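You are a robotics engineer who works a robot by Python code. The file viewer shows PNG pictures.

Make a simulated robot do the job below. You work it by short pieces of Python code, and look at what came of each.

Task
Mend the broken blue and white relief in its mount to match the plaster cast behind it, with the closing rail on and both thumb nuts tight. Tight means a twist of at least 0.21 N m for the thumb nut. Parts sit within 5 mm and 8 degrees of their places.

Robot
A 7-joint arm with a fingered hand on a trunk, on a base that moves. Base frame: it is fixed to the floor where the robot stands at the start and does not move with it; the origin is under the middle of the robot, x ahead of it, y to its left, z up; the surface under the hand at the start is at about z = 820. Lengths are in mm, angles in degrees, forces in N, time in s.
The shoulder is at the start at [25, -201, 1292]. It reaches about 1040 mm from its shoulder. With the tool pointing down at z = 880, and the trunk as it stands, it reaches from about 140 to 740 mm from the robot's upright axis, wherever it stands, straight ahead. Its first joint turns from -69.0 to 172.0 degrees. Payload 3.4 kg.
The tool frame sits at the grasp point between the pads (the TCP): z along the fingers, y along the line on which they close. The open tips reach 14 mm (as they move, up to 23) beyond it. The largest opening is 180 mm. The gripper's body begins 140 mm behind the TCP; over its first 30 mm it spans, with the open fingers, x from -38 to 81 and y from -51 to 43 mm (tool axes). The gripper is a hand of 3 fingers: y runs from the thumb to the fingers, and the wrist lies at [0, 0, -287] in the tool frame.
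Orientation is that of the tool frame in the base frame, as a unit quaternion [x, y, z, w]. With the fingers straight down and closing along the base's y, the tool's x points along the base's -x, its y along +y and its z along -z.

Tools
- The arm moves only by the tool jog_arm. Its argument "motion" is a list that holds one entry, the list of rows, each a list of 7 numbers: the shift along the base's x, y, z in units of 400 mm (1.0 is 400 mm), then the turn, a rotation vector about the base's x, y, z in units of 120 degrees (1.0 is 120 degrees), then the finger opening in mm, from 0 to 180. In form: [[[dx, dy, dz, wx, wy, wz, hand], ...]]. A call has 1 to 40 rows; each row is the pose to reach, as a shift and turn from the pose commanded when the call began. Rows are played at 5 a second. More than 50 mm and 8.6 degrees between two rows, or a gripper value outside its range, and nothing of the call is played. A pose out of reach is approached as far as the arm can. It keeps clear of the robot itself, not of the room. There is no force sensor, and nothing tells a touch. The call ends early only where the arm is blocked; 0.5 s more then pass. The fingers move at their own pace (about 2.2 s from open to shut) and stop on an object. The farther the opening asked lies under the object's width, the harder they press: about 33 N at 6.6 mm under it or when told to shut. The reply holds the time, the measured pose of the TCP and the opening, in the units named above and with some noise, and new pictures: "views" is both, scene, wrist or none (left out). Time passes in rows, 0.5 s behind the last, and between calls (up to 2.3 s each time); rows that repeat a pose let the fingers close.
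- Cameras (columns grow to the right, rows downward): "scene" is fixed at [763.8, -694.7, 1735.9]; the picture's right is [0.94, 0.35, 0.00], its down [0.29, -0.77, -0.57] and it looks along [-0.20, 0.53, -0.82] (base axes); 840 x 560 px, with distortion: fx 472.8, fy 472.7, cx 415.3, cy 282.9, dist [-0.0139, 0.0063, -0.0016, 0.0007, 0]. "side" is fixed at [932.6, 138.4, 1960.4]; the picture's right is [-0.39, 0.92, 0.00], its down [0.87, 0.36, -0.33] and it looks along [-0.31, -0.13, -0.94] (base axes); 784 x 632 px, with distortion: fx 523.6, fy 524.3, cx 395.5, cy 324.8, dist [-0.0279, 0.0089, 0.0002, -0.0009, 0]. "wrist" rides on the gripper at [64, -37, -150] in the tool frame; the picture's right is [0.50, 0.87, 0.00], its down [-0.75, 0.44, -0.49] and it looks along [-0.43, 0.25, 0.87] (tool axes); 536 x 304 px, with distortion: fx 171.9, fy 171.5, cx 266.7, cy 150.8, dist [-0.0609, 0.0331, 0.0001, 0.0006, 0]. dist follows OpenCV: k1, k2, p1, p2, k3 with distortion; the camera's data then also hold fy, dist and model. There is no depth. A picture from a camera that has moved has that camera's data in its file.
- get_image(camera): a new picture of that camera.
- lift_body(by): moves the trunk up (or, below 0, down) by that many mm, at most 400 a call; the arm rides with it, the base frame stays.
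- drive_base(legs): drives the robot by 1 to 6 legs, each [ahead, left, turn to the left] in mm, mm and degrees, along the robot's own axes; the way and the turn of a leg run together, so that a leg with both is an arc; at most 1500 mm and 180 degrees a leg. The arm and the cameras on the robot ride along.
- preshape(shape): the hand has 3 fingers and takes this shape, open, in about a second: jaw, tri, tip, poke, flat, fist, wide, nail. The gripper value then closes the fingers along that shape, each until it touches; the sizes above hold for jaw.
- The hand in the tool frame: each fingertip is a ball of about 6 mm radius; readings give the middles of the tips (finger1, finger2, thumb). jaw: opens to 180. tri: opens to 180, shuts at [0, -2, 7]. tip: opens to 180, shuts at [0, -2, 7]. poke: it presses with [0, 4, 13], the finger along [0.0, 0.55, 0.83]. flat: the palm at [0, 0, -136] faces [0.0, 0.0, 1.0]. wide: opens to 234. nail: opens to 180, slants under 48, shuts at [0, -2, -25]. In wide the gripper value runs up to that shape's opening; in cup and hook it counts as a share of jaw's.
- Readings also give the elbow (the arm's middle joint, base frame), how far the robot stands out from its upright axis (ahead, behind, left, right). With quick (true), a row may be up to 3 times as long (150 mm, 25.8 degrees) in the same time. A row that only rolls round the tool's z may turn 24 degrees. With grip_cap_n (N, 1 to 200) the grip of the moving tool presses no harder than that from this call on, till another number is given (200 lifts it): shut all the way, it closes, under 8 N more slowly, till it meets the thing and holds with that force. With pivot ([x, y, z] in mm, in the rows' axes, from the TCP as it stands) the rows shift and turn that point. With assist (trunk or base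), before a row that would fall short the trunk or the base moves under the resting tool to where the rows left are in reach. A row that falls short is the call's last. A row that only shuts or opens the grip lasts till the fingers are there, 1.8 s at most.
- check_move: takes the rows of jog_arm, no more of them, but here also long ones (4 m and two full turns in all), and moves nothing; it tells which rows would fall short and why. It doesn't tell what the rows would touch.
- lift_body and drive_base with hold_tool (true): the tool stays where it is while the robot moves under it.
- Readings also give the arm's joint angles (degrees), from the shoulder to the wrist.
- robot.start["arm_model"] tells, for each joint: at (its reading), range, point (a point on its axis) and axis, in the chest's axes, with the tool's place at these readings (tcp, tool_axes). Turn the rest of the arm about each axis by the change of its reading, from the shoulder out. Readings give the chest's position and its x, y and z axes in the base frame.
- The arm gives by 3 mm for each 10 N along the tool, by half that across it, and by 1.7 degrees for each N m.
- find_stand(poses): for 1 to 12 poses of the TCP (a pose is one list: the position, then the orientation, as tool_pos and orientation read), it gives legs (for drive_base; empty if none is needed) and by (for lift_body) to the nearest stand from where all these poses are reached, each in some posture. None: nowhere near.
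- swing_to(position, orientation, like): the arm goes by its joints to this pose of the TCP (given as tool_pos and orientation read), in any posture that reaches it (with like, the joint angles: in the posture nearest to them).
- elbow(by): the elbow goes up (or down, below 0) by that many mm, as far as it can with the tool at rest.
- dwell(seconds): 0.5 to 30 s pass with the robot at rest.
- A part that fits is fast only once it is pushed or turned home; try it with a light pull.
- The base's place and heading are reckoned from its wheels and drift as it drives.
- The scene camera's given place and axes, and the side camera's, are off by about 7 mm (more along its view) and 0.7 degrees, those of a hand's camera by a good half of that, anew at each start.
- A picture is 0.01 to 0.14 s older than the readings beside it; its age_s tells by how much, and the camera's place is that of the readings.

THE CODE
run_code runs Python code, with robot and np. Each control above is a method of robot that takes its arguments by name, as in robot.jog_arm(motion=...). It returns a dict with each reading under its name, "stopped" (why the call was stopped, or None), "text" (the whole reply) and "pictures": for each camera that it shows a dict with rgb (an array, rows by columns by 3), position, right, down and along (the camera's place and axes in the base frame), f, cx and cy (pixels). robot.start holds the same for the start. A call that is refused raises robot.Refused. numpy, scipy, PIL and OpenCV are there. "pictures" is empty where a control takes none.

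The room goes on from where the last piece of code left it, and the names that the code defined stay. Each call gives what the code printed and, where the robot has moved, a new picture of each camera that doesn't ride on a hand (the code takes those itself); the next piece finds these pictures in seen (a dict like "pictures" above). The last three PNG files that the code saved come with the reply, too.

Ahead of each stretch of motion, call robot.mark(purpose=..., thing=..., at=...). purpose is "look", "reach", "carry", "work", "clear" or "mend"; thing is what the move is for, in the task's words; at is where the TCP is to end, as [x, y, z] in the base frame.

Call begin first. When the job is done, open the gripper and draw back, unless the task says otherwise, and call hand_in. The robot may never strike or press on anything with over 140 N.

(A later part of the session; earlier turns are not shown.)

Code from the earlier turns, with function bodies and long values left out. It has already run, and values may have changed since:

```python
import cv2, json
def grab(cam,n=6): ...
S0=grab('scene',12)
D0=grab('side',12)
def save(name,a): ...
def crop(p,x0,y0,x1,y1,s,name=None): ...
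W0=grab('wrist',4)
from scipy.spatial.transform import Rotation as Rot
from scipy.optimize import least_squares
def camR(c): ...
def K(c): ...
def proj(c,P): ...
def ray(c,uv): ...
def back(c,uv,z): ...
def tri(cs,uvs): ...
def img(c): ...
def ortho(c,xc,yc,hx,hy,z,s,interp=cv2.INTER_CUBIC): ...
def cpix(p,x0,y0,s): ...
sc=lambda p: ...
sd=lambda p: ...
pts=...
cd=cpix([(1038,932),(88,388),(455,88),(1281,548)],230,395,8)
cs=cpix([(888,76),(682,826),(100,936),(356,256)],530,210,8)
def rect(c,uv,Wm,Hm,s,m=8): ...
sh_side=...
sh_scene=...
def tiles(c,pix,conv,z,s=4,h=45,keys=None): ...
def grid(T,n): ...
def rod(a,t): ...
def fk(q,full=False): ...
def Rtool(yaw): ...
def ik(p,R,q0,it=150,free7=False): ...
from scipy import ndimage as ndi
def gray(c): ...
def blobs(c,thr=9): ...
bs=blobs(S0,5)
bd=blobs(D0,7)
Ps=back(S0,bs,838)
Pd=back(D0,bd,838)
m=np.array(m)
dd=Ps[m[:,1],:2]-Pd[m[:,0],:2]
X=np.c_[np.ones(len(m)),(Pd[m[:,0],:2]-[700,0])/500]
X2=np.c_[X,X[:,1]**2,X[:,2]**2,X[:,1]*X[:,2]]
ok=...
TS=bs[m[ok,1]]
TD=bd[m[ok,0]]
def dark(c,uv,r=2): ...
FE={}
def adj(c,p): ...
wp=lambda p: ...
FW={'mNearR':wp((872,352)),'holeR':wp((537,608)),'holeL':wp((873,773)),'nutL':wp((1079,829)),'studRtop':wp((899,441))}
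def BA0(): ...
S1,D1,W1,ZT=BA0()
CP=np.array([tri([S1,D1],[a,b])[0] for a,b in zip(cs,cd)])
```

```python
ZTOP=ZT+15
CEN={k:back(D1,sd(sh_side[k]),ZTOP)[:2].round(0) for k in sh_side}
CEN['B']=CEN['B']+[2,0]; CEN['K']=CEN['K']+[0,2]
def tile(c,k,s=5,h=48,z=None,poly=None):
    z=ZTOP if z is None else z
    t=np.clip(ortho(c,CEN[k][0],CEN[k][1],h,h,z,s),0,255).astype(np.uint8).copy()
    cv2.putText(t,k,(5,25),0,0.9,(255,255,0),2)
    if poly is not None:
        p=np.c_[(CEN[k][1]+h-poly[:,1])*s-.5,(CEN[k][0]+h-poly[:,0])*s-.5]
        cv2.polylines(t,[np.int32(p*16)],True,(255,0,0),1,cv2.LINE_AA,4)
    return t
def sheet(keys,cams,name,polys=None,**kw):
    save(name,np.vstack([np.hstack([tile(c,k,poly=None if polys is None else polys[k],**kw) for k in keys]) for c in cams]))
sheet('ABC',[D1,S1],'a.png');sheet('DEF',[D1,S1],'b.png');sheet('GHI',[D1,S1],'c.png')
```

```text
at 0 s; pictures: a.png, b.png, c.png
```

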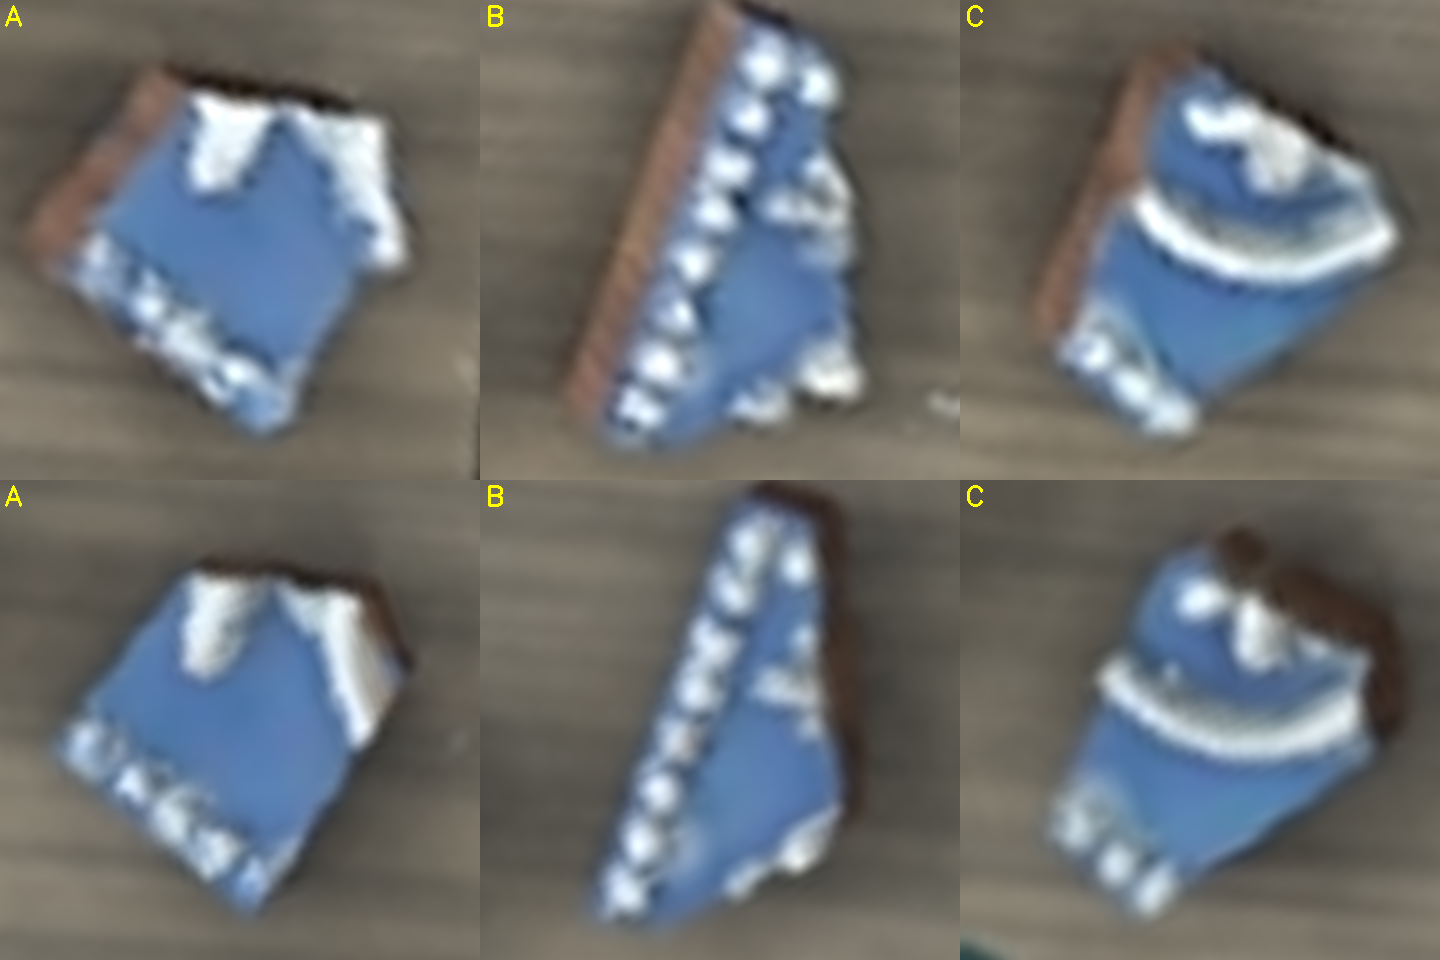

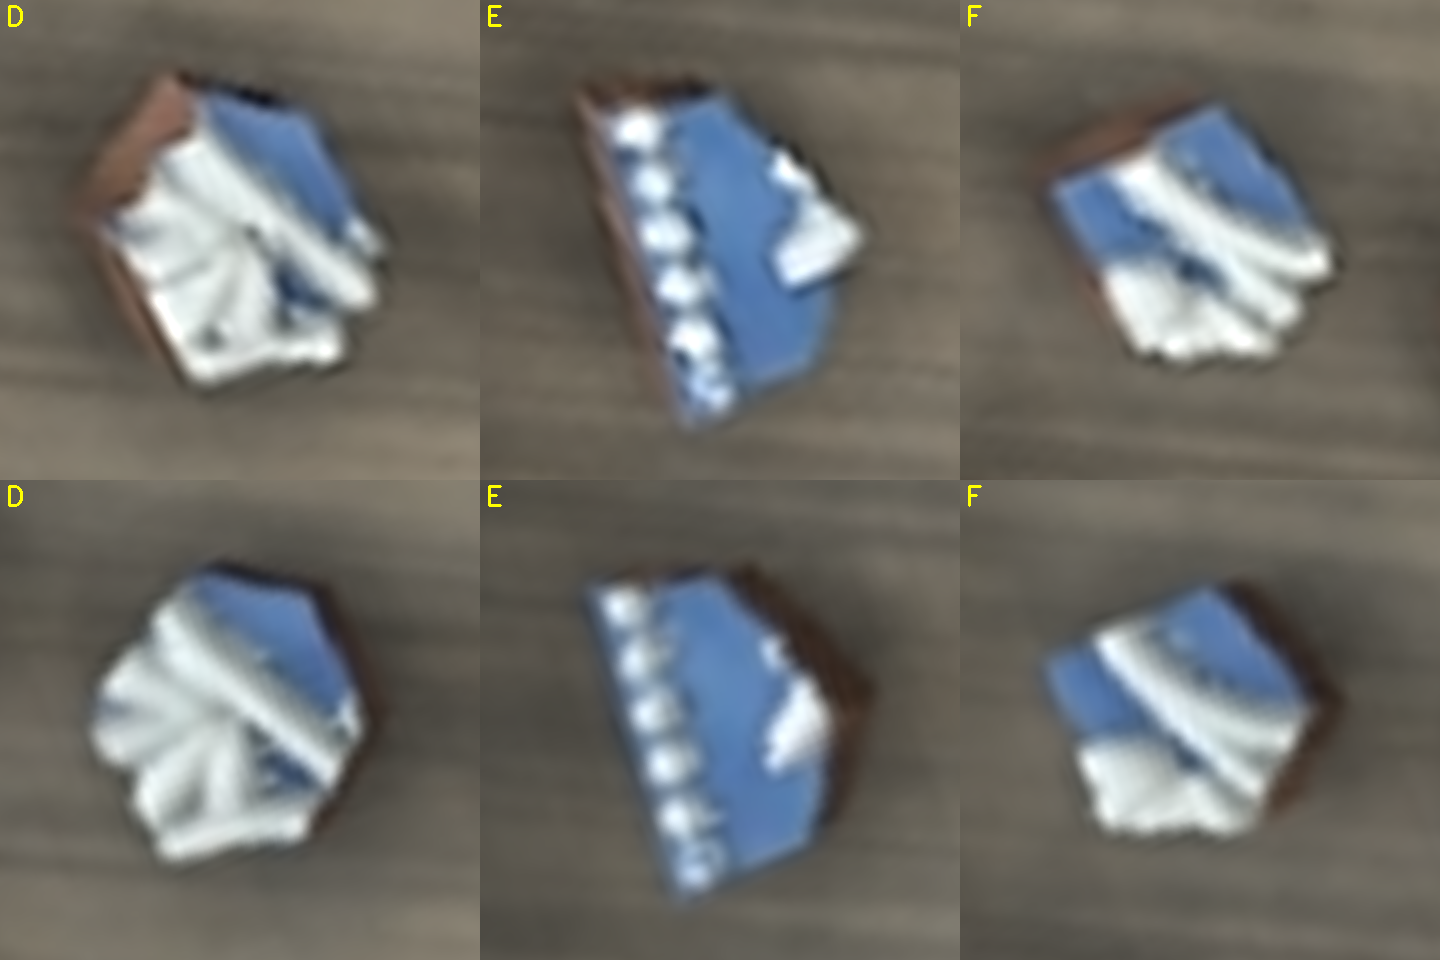

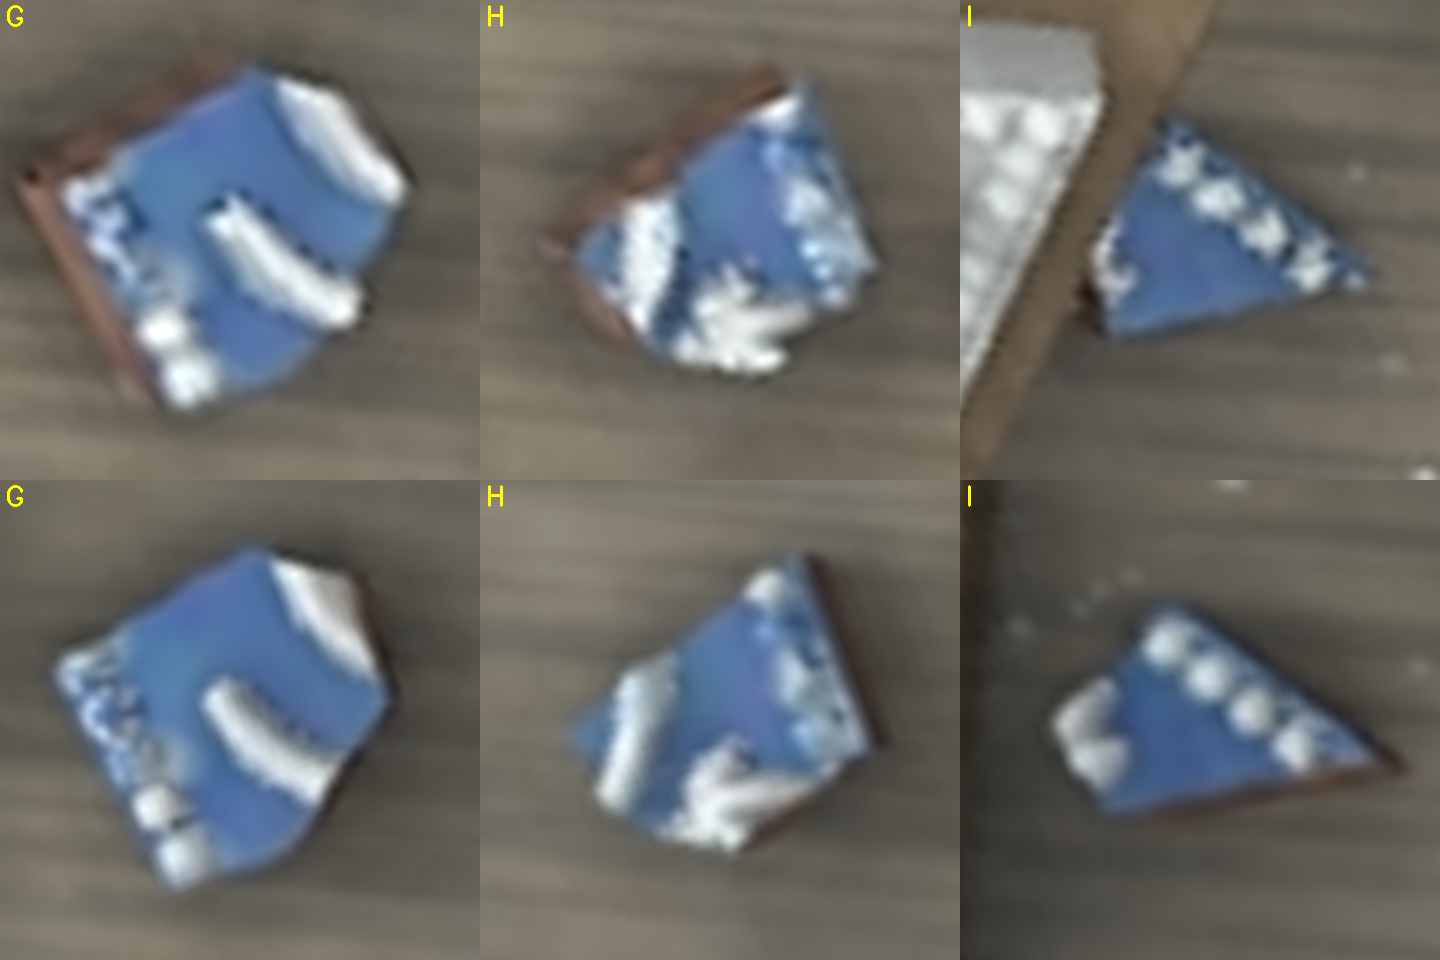

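```python
sheet('JKL',[D1,S1],'a.png');sheet('MNO',[D1,S1],'b.png');sheet('PQR',[D1,S1],'c.png')
```

```text
at 0 s; pictures: a.png, b.png, c.png
```

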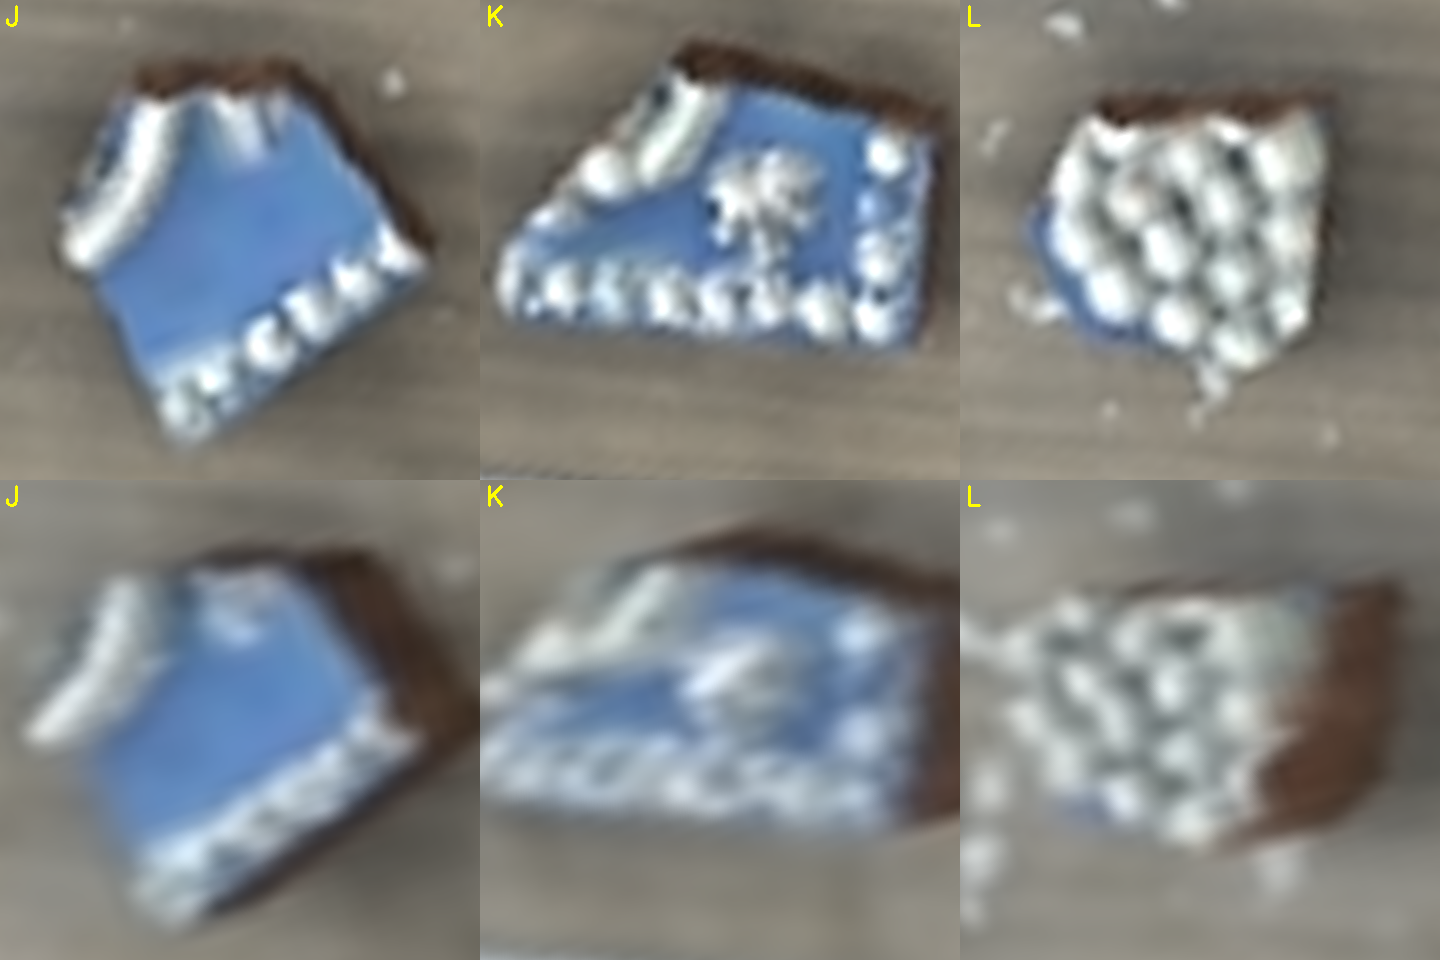

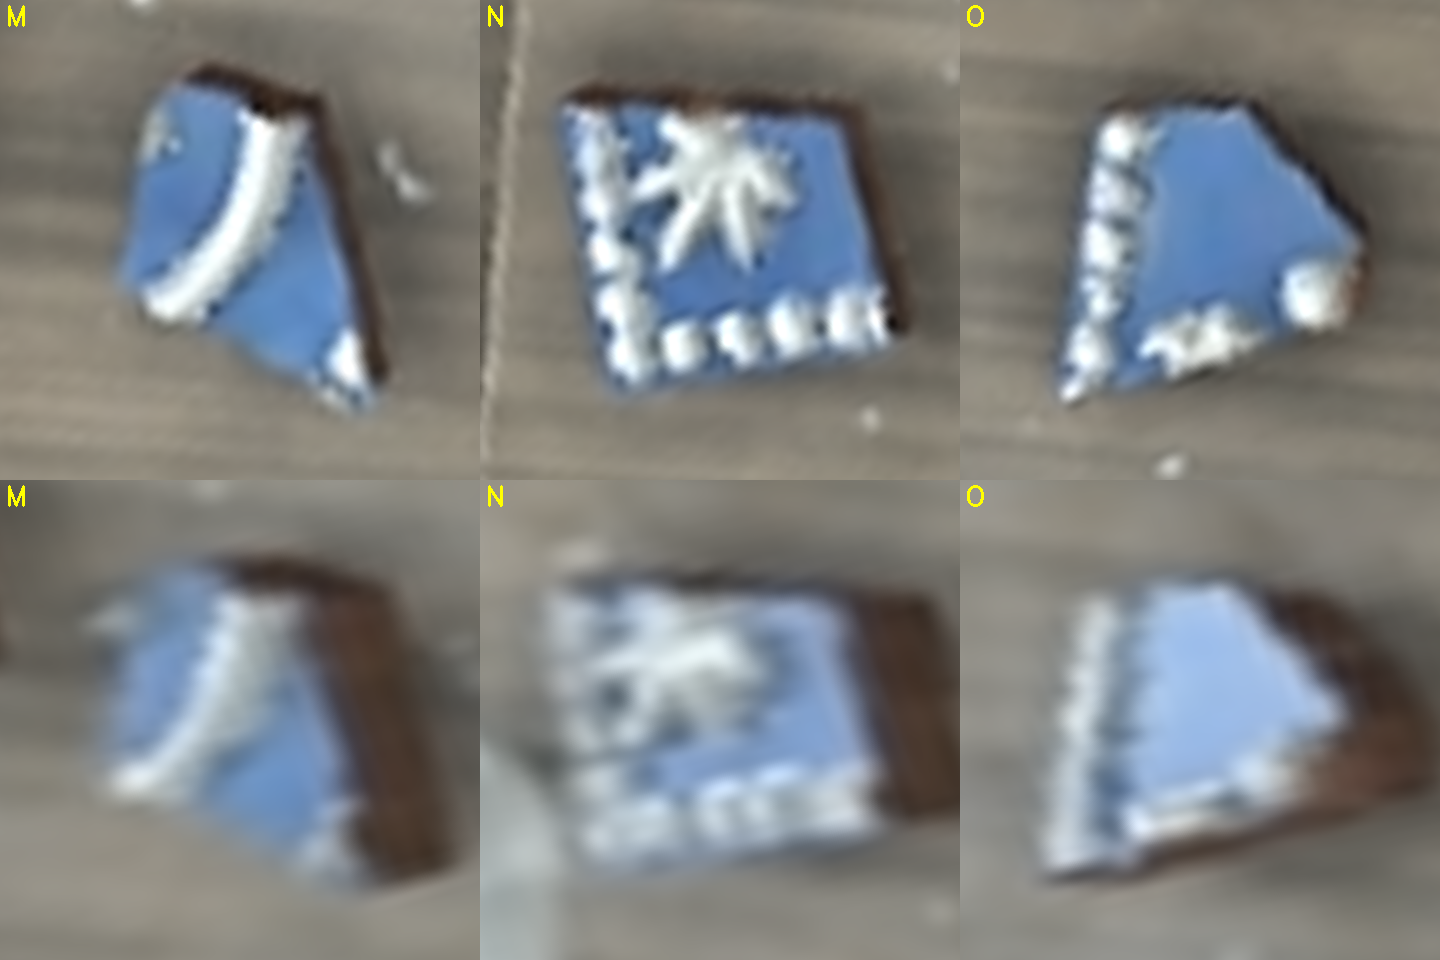

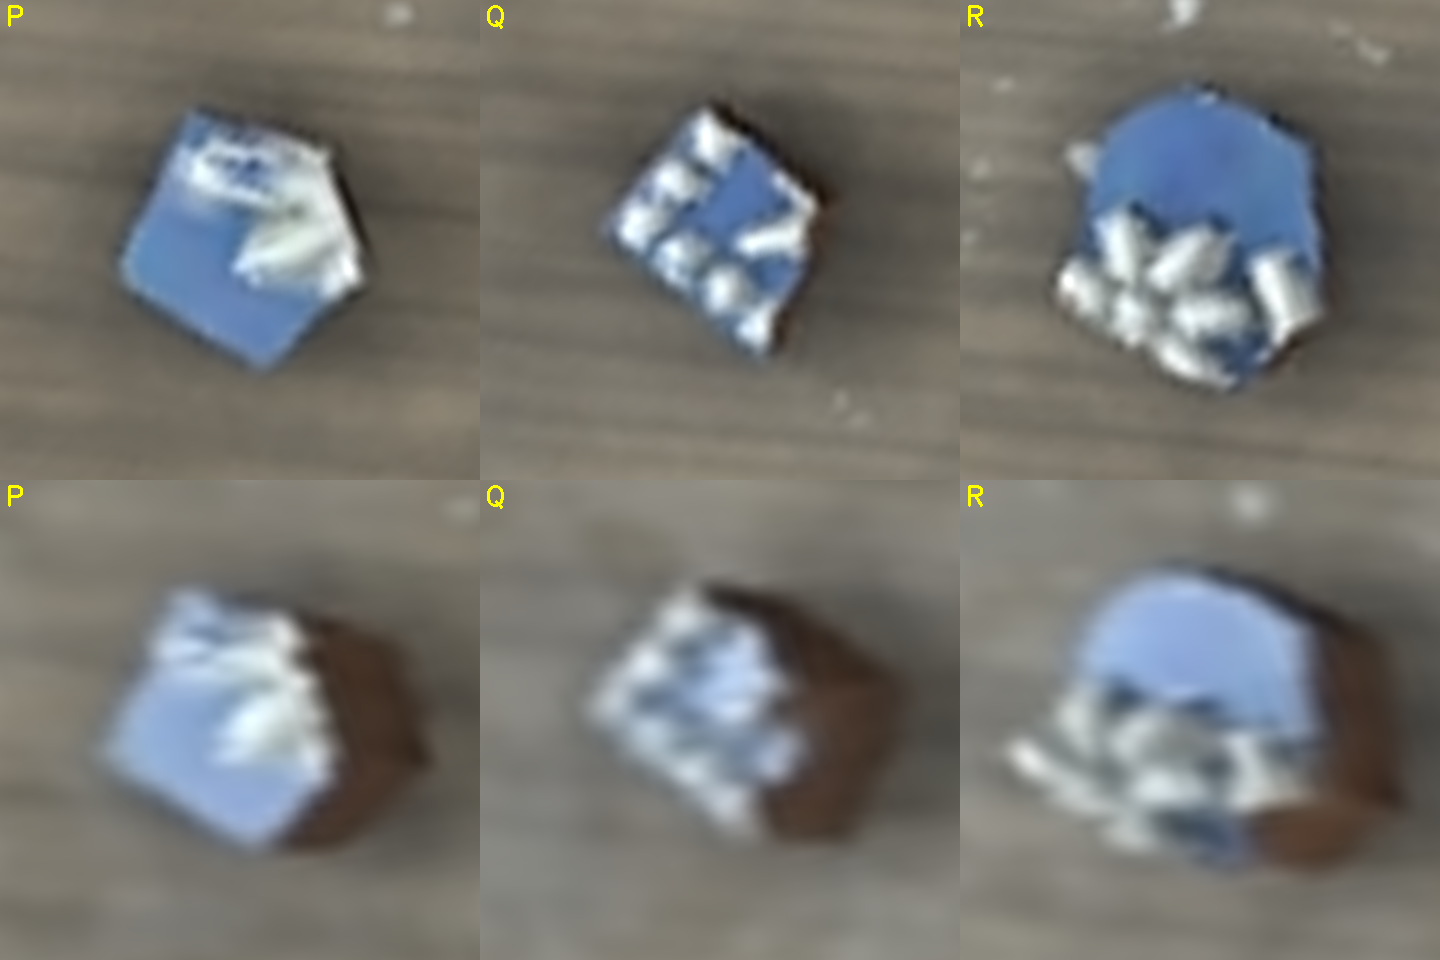

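```python
TP={'A':[(66,272),(194,90),(366,110),(394,218),(266,442)],
'B':[(258,10),(334,42),(365,325),(205,444),(116,440)],
'C':[(95,358),(205,88),(245,65),(408,178),(412,270),(195,442)],
'D':[(100,232),(200,92),(303,115),(365,235),(310,352),(182,368)],
'E':[(112,112),(238,92),(360,225),(335,370),(208,432)],
'F':[(92,185),(258,103),(358,235),(285,345),(180,350)],
'G':[(60,190),(255,65),(335,90),(398,220),(290,380),(175,418)],
'H':[(92,255),(322,75),(398,272),(265,365),(165,352)],
'I':[(210,115),(425,285),(152,338),(105,240)],
'J':[(130,92),(292,90),(430,268),(185,452),(68,225)],
'K':[(195,72),(455,135),(437,352),(22,320),(20,262)],
'L':[(130,120),(362,112),(345,330),(285,368),(125,335),(68,228)],
'M':[(178,80),(308,115),(378,415),(118,280),(145,130)],
'N':[(80,102),(358,118),(412,345),(135,402)],
'O':[(145,112),(283,108),(400,240),(380,318),(98,403)],
'P':[(192,107),(325,145),(365,280),(265,375),(118,275)],
'Q':[(228,105),(338,205),(285,365),(118,228)],
'R':[(232,85),(348,145),(362,315),(270,392),(102,305),(145,135)]}
LP={k:(np.array(v,float)+.5)/5-48 for k,v in TP.items()}   # local, u right, v down
def R2(a): a=np.radians(a);return np.array([[np.cos(a),-np.sin(a)],[np.sin(a),np.cos(a)]])
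def elen(p): return np.linalg.norm(np.roll(p,-1,0)-p,axis=1)
def area(p): return .5*abs(np.sum(p[:,0]*np.roll(p[:,1],-1)-p[:,1]*np.roll(p[:,0],-1)))
for k,p in LP.items(): print(k,elen(p).round(1),round(area(p)))
print(sum(area(p) for p in LP.values()))
RW,RH=250,170
POSE={}
def lay(seq,start,ang,L):
    ls=[np.linalg.norm(LP[k][j]-LP[k][i]) for k,i,j in seq]; print(sum(ls)); gap=(L-sum(ls))/(len(ls)-1); t=0; d=R2(ang)@[1,0]
    for (k,i,j),l in zip(seq,ls):
        e=LP[k][j]-LP[k][i]; a=ang-np.degrees(np.arctan2(e[1],e[0]))
        if k not in POSE: POSE[k]=np.r_[np.array(start)+d*t-R2(a)@LP[k][i],a]
        t+=l+gap
lay([('Q',3,0),('I',0,1),('A',4,0),('J',2,3),('K',1,2)],(0,0),0,RW)
lay([('K',2,3),('B',4,0)],(RW,0),90,RH)
lay([('B',0,1),('O',4,0),('E',4,0),('G',5,0),('N',2,3)],(RW,RH),180,RW)
lay([('N',3,0),('C',5,0),('H',1,2),('Q',2,3)],(0,RH),270,RH)
def wpoly(k): return LP[k]@R2(POSE[k][2]).T+POSE[k][:2]
def compose(s=5,m=10,lines=True):
    out=np.full((int((RH+2*m)*s),int((RW+2*m)*s),3),40,np.uint8)
    u,v=np.meshgrid((np.arange(out.shape[1])+.5)/s-m,(np.arange(out.shape[0])+.5)/s-m)
    for k in POSE:
        c=S1 if k in 'ABCDEFGHI' else D1
        l=(np.stack([u,v],-1)-POSE[k][:2])@R2(POSE[k][2])
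        P=back(D1,proj(D1,[*CEN[k],ZTOP]),ZTOP+2.5)
        uv=proj(c,np.stack([P[0]-l[...,1],P[1]-l[...,0],np.full(u.shape,ZTOP+2.5)],-1)).astype(np.float32)
        t=np.clip(cv2.remap(img(c),uv[...,0],uv[...,1],cv2.INTER_CUBIC),0,255)
        mk=np.zeros(u.shape,np.uint8); cv2.fillPoly(mk,[np.int32(((wpoly(k)+m)*s-.5)*16)],1,8,4); out[mk>0]=t[mk>0]
    for k in POSE:
        if lines:
            cv2.polylines(out,[np.int32(((wpoly(k)+m)*s-.5)*16)],True,(255,0,0),1,cv2.LINE_AA,4)
            cv2.putText(out,k,tuple(np.int32((wpoly(k).mean(0)+m)*s)),0,0.9,(255,200,0),2)
    return out
save('a.png',compose())
```

```text
A [44.5 34.6 22.3 51.6 52.5] 2747
B [16.5 56.9 39.9 17.8 90.6] 2450
C [58.3  9.2 39.7 18.4 55.4 26.1] 2758
D [34.4 21.1 27.  25.9 25.8 31.8] 1964
E [25.5 36.1 29.4 28.3 66.8] 2091
F [37.  33.1 26.4 21.  37.4] 1616
G [46.3 16.8 28.9 38.6 24.2 51.1] 2897
H [58.4 42.2 32.5 20.2 24.3] 1969
I [54.8 55.6 21.7 32.6] 1479
J [32.4 45.  61.3 51.1 29.3] 3141
K [53.5 43.5 83.2 11.6 51.7] 3531
L [46.4 43.7 14.2 32.7 24.2 24.9] 2371
M [26.9 61.6 58.6 30.5 12. ] 2005
N [55.7 46.7 56.6 61. ] 2970
O [27.6 35.3 16.1 58.9 59. ] 2384
P [27.7 28.2 27.6 35.6 36.7] 1645
Q [29.7 33.7 43.2 33. ] 1170
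R [26.1 34.1 24.  37.8 35.1 20.1] 2219
41409.159999999996
245.14698929906285
173.81436681637894
249.8974733613006
172.55097112443397
at 0 s; pictures: a.png
```

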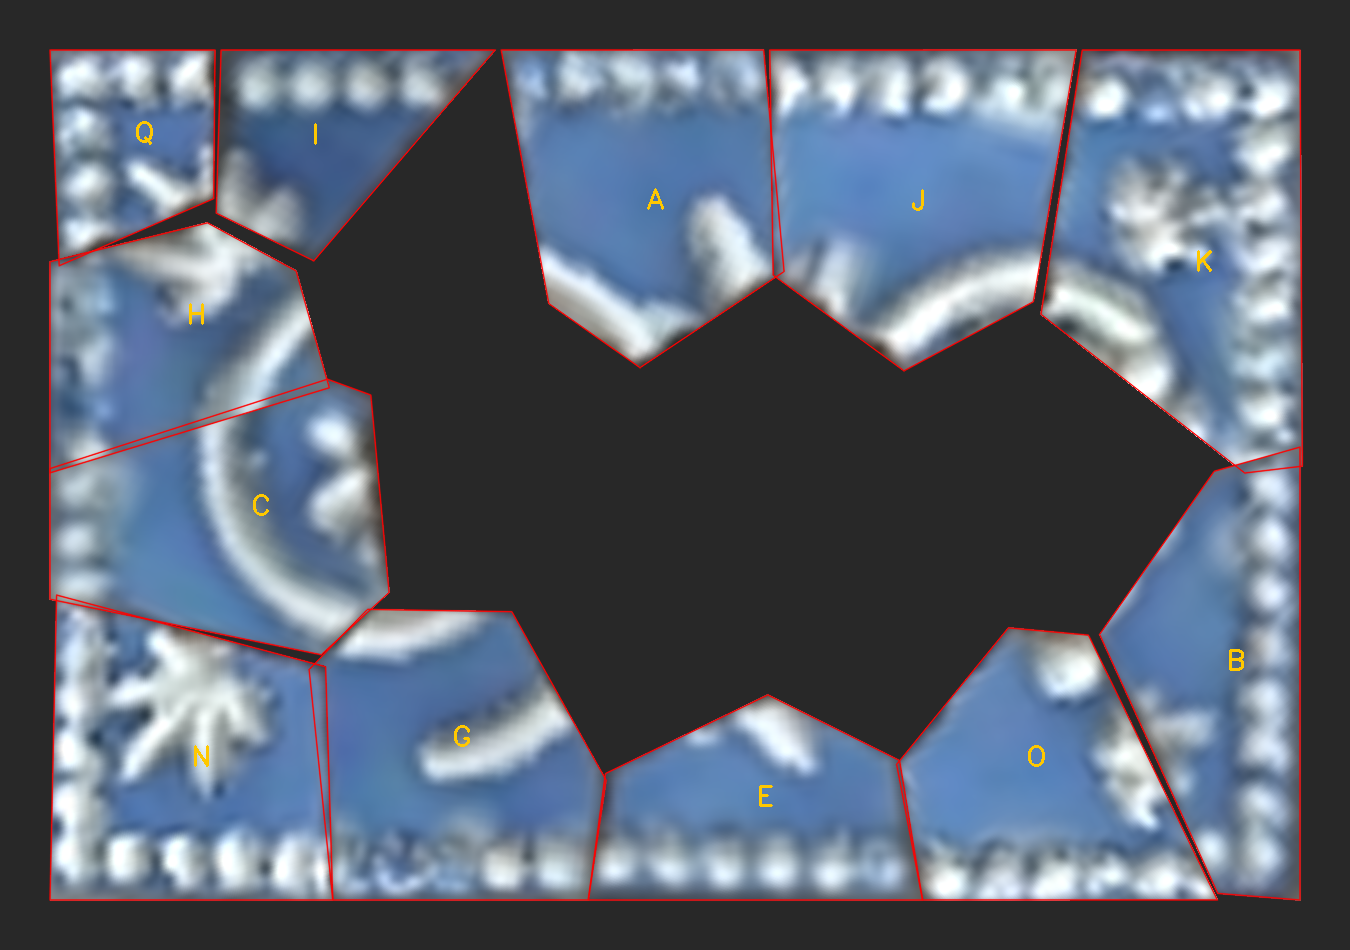

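```python
N0={1:(215,210),2:(305,265),4:(328,383),5:(372,395),6:(550,303),7:(640,367),8:(778,275),9:(905,370),10:(1038,308),11:(1230,465),12:(1095,635),13:(1008,628),14:(900,760),15:(768,695),16:(605,773),17:(512,612),18:(380,600),19:(320,660),20:(650,500),21:(780,530),22:(900,490),
't1':(215,50),'t2':(485,50),'t3':(510,50),'t4':(768,50),'t5':(1080,50),'r1':(1300,455),'b1':(1215,900),'b2':(922,900),'b3':(590,900),'b4':(333,900),'l1':(50,598),'l2':(50,470),'l3':(50,262),
'TL':(50,50),'TR':(1300,50),'BR':(1300,900),'BL':(50,900)}
NODE={k:np.array(v)/5.-10 for k,v in N0.items()}
TP['M']=[(178,80),(308,115),(372,385),(345,402),(118,280),(145,130)]
LP={k:(np.array(v,float)+.5)/5-48 for k,v in TP.items()}
TOPO={'A':['t4',8,7,6,'t3'],'B':['BR','b1',12,11,'r1'],'C':['l2',4,5,18,19,'l1'],'E':['b3',16,15,14,'b2'],'G':['b4',19,18,17,16,'b3'],'H':[4,'l2','l3',1,2],
'I':['t1','t2',2,1],'J':[9,8,'t4','t5',10],'K':[10,'t5','TR','r1',11],'N':['l1',19,'b4','BL'],'O':['b2',14,13,12,'b1'],'Q':['t1',1,'l3','TL'],'M':[4,2,'t2','t3',6,5]}
INNER={'R':[5,6,7,20,17,18],'D':[7,8,9,22,21,20],'F':[17,20,21,15,16],'P':[21,22,13,14,15],'L':[9,10,11,12,13,22]}
def rigid(a,b):
    ca,cb=a.mean(0),b.mean(0);A=a-ca;B=b-cb; t=np.degrees(np.arctan2((A[:,0]*B[:,1]-A[:,1]*B[:,0]).sum(),(A*B).sum()))
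    p=np.r_[cb-R2(t)@ca,t]; return p,np.sqrt(((a@R2(t).T+p[:2]-b)**2).sum(1).mean())
for k,v in INNER.items():
    sc_=[(rigid(LP[k],np.array([NODE[n] for n in v[i:]+v[:i]]))[1],i) for i in range(len(v))]; print(k,np.round([s for s,_ in sc_],1)); i=min(sc_)[1]; TOPO[k]=v[i:]+v[:i]
def fixb():
    for n in NODE:
        if isinstance(n,str):
            if n[0]=='t' or n in('TL','TR'):NODE[n][1]=0
            if n[0]=='b' or n in('BL','BR'):NODE[n][1]=RH
            if n[0]=='l' or n in('TL','BL'):NODE[n][0]=0
            if n[0]=='r' or n in('TR','BR'):NODE[n][0]=RW
for it in range(50):
    er={}
    for k in TOPO: POSE[k],er[k]=rigid(LP[k],np.array([NODE[n] for n in TOPO[k]]))
    for n in NODE: NODE[n]=np.mean([wpoly(k)[TOPO[k].index(n)] for k in TOPO if n in TOPO[k]],0)
    fixb()
print({k:round(v,1) for k,v in er.items()})
save('a.png',compose());save('b.png',compose(lines=False))
```

```text
R [10.   9.   3.5  8.6  9.5  6.9]
D [4.8 2.1 5.  5.9 5.2 5.9]
F [6.8 7.8 7.2 5.5 4.4]
P [4.1 5.1 4.7 2.  4.3]
L [11.5  2.8 12.2 12.9 12.1 13.4]
{'A': np.float64(1.4), 'B': np.float64(1.6), 'C': np.float64(0.9), 'E': np.float64(0.8), 'G': np.float64(1.6), 'H': np.float64(0.7), 'I': np.float64(0.7), 'J': np.float64(1.3), 'K': np.float64(1.4), 'N': np.float64(0.8), 'O': np.float64(0.5), 'Q': np.float64(1.0), 'M': np.float64(1.7), 'R': np.float64(1.7), 'D': np.float64(1.0), 'F': np.float64(1.6), 'P': np.float64(0.9), 'L': np.float64(1.8)}
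at 0 s; pictures: a.png, b.png
```

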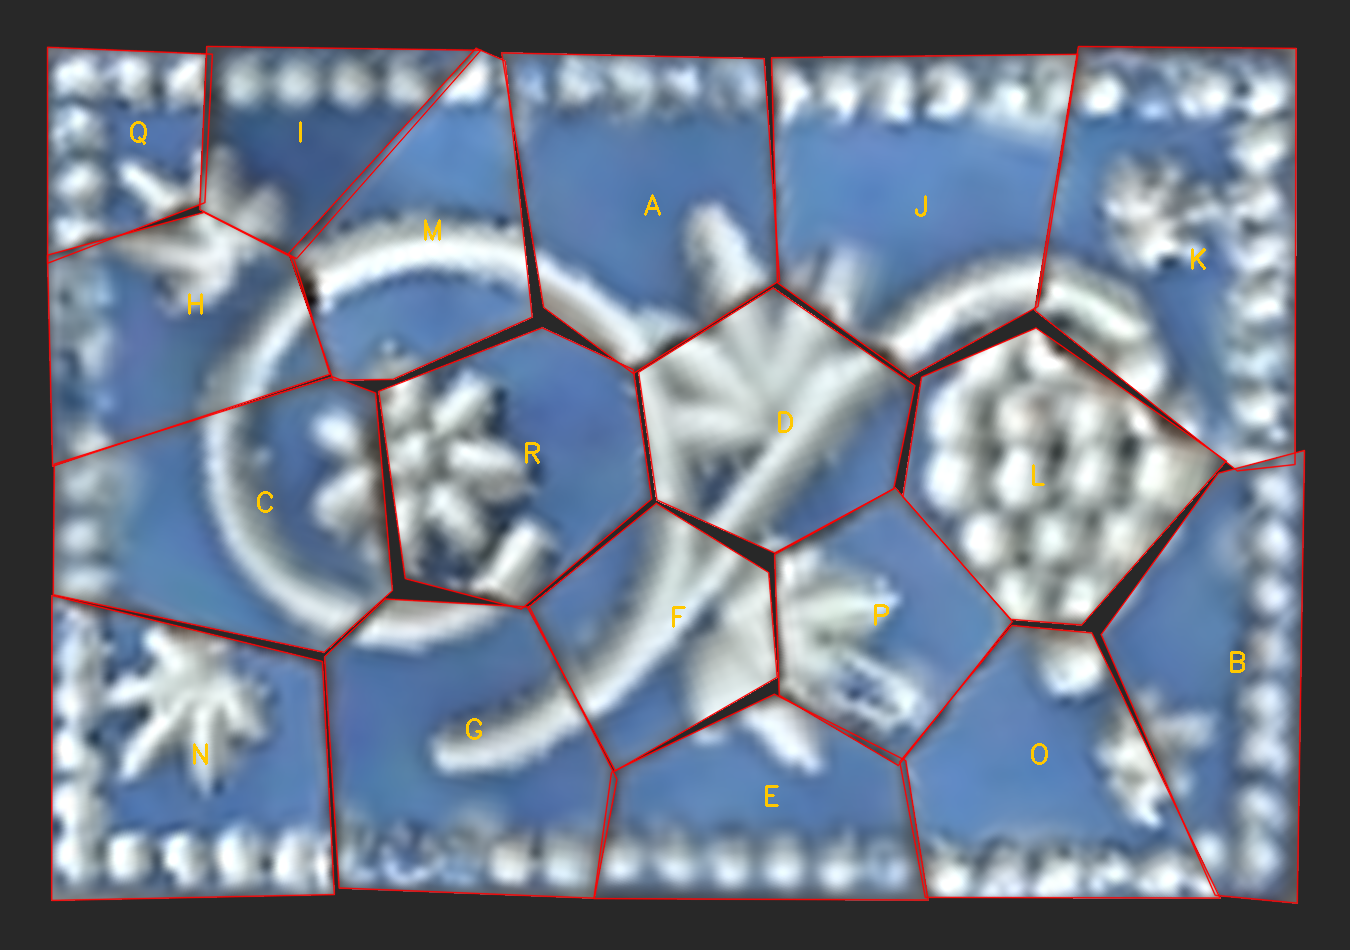

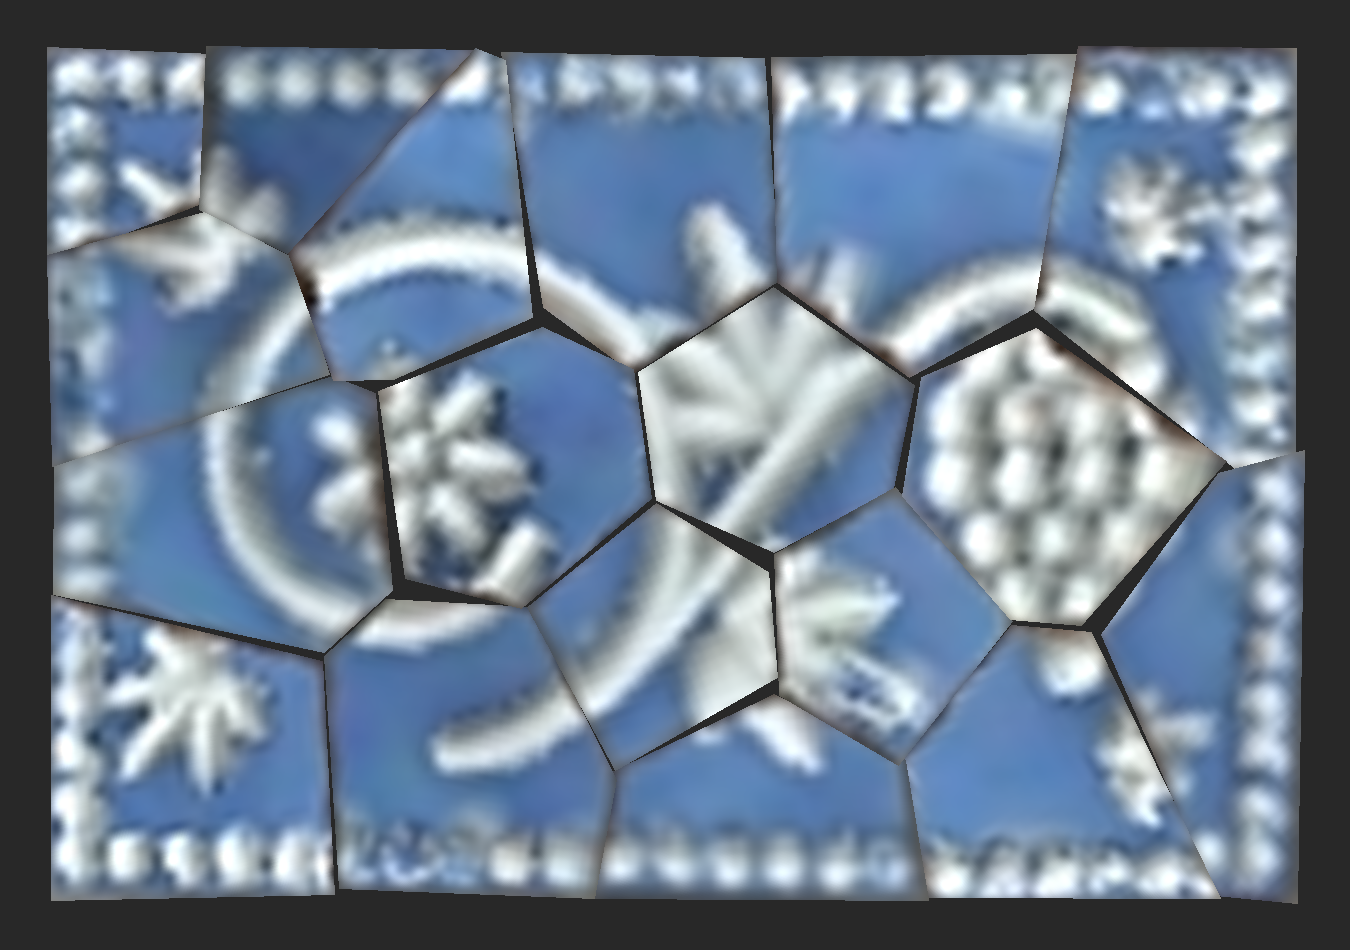

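```python
def enh(a,lo=40,g=2.2): return (a-lo)*g
save('a.png',enh(ortho(D1,600,-40,165,240,852,3.4))); save('b.png',enh(ortho(S1,600,-40,165,240,852,3.4)))
T=[]
for c in(D1,S1):
    T.append(np.hstack([ortho(c,805,-158,45,45,832,5),ortho(c,704,240,45,45,832,5),ortho(c,473,-167,45,45,843,5),ortho(c,482,137,45,45,843,5)]))
save('c.png',enh(np.vstack(T),20,1.5))
```

```text
at 0 s; pictures: a.png, b.png, c.png
```

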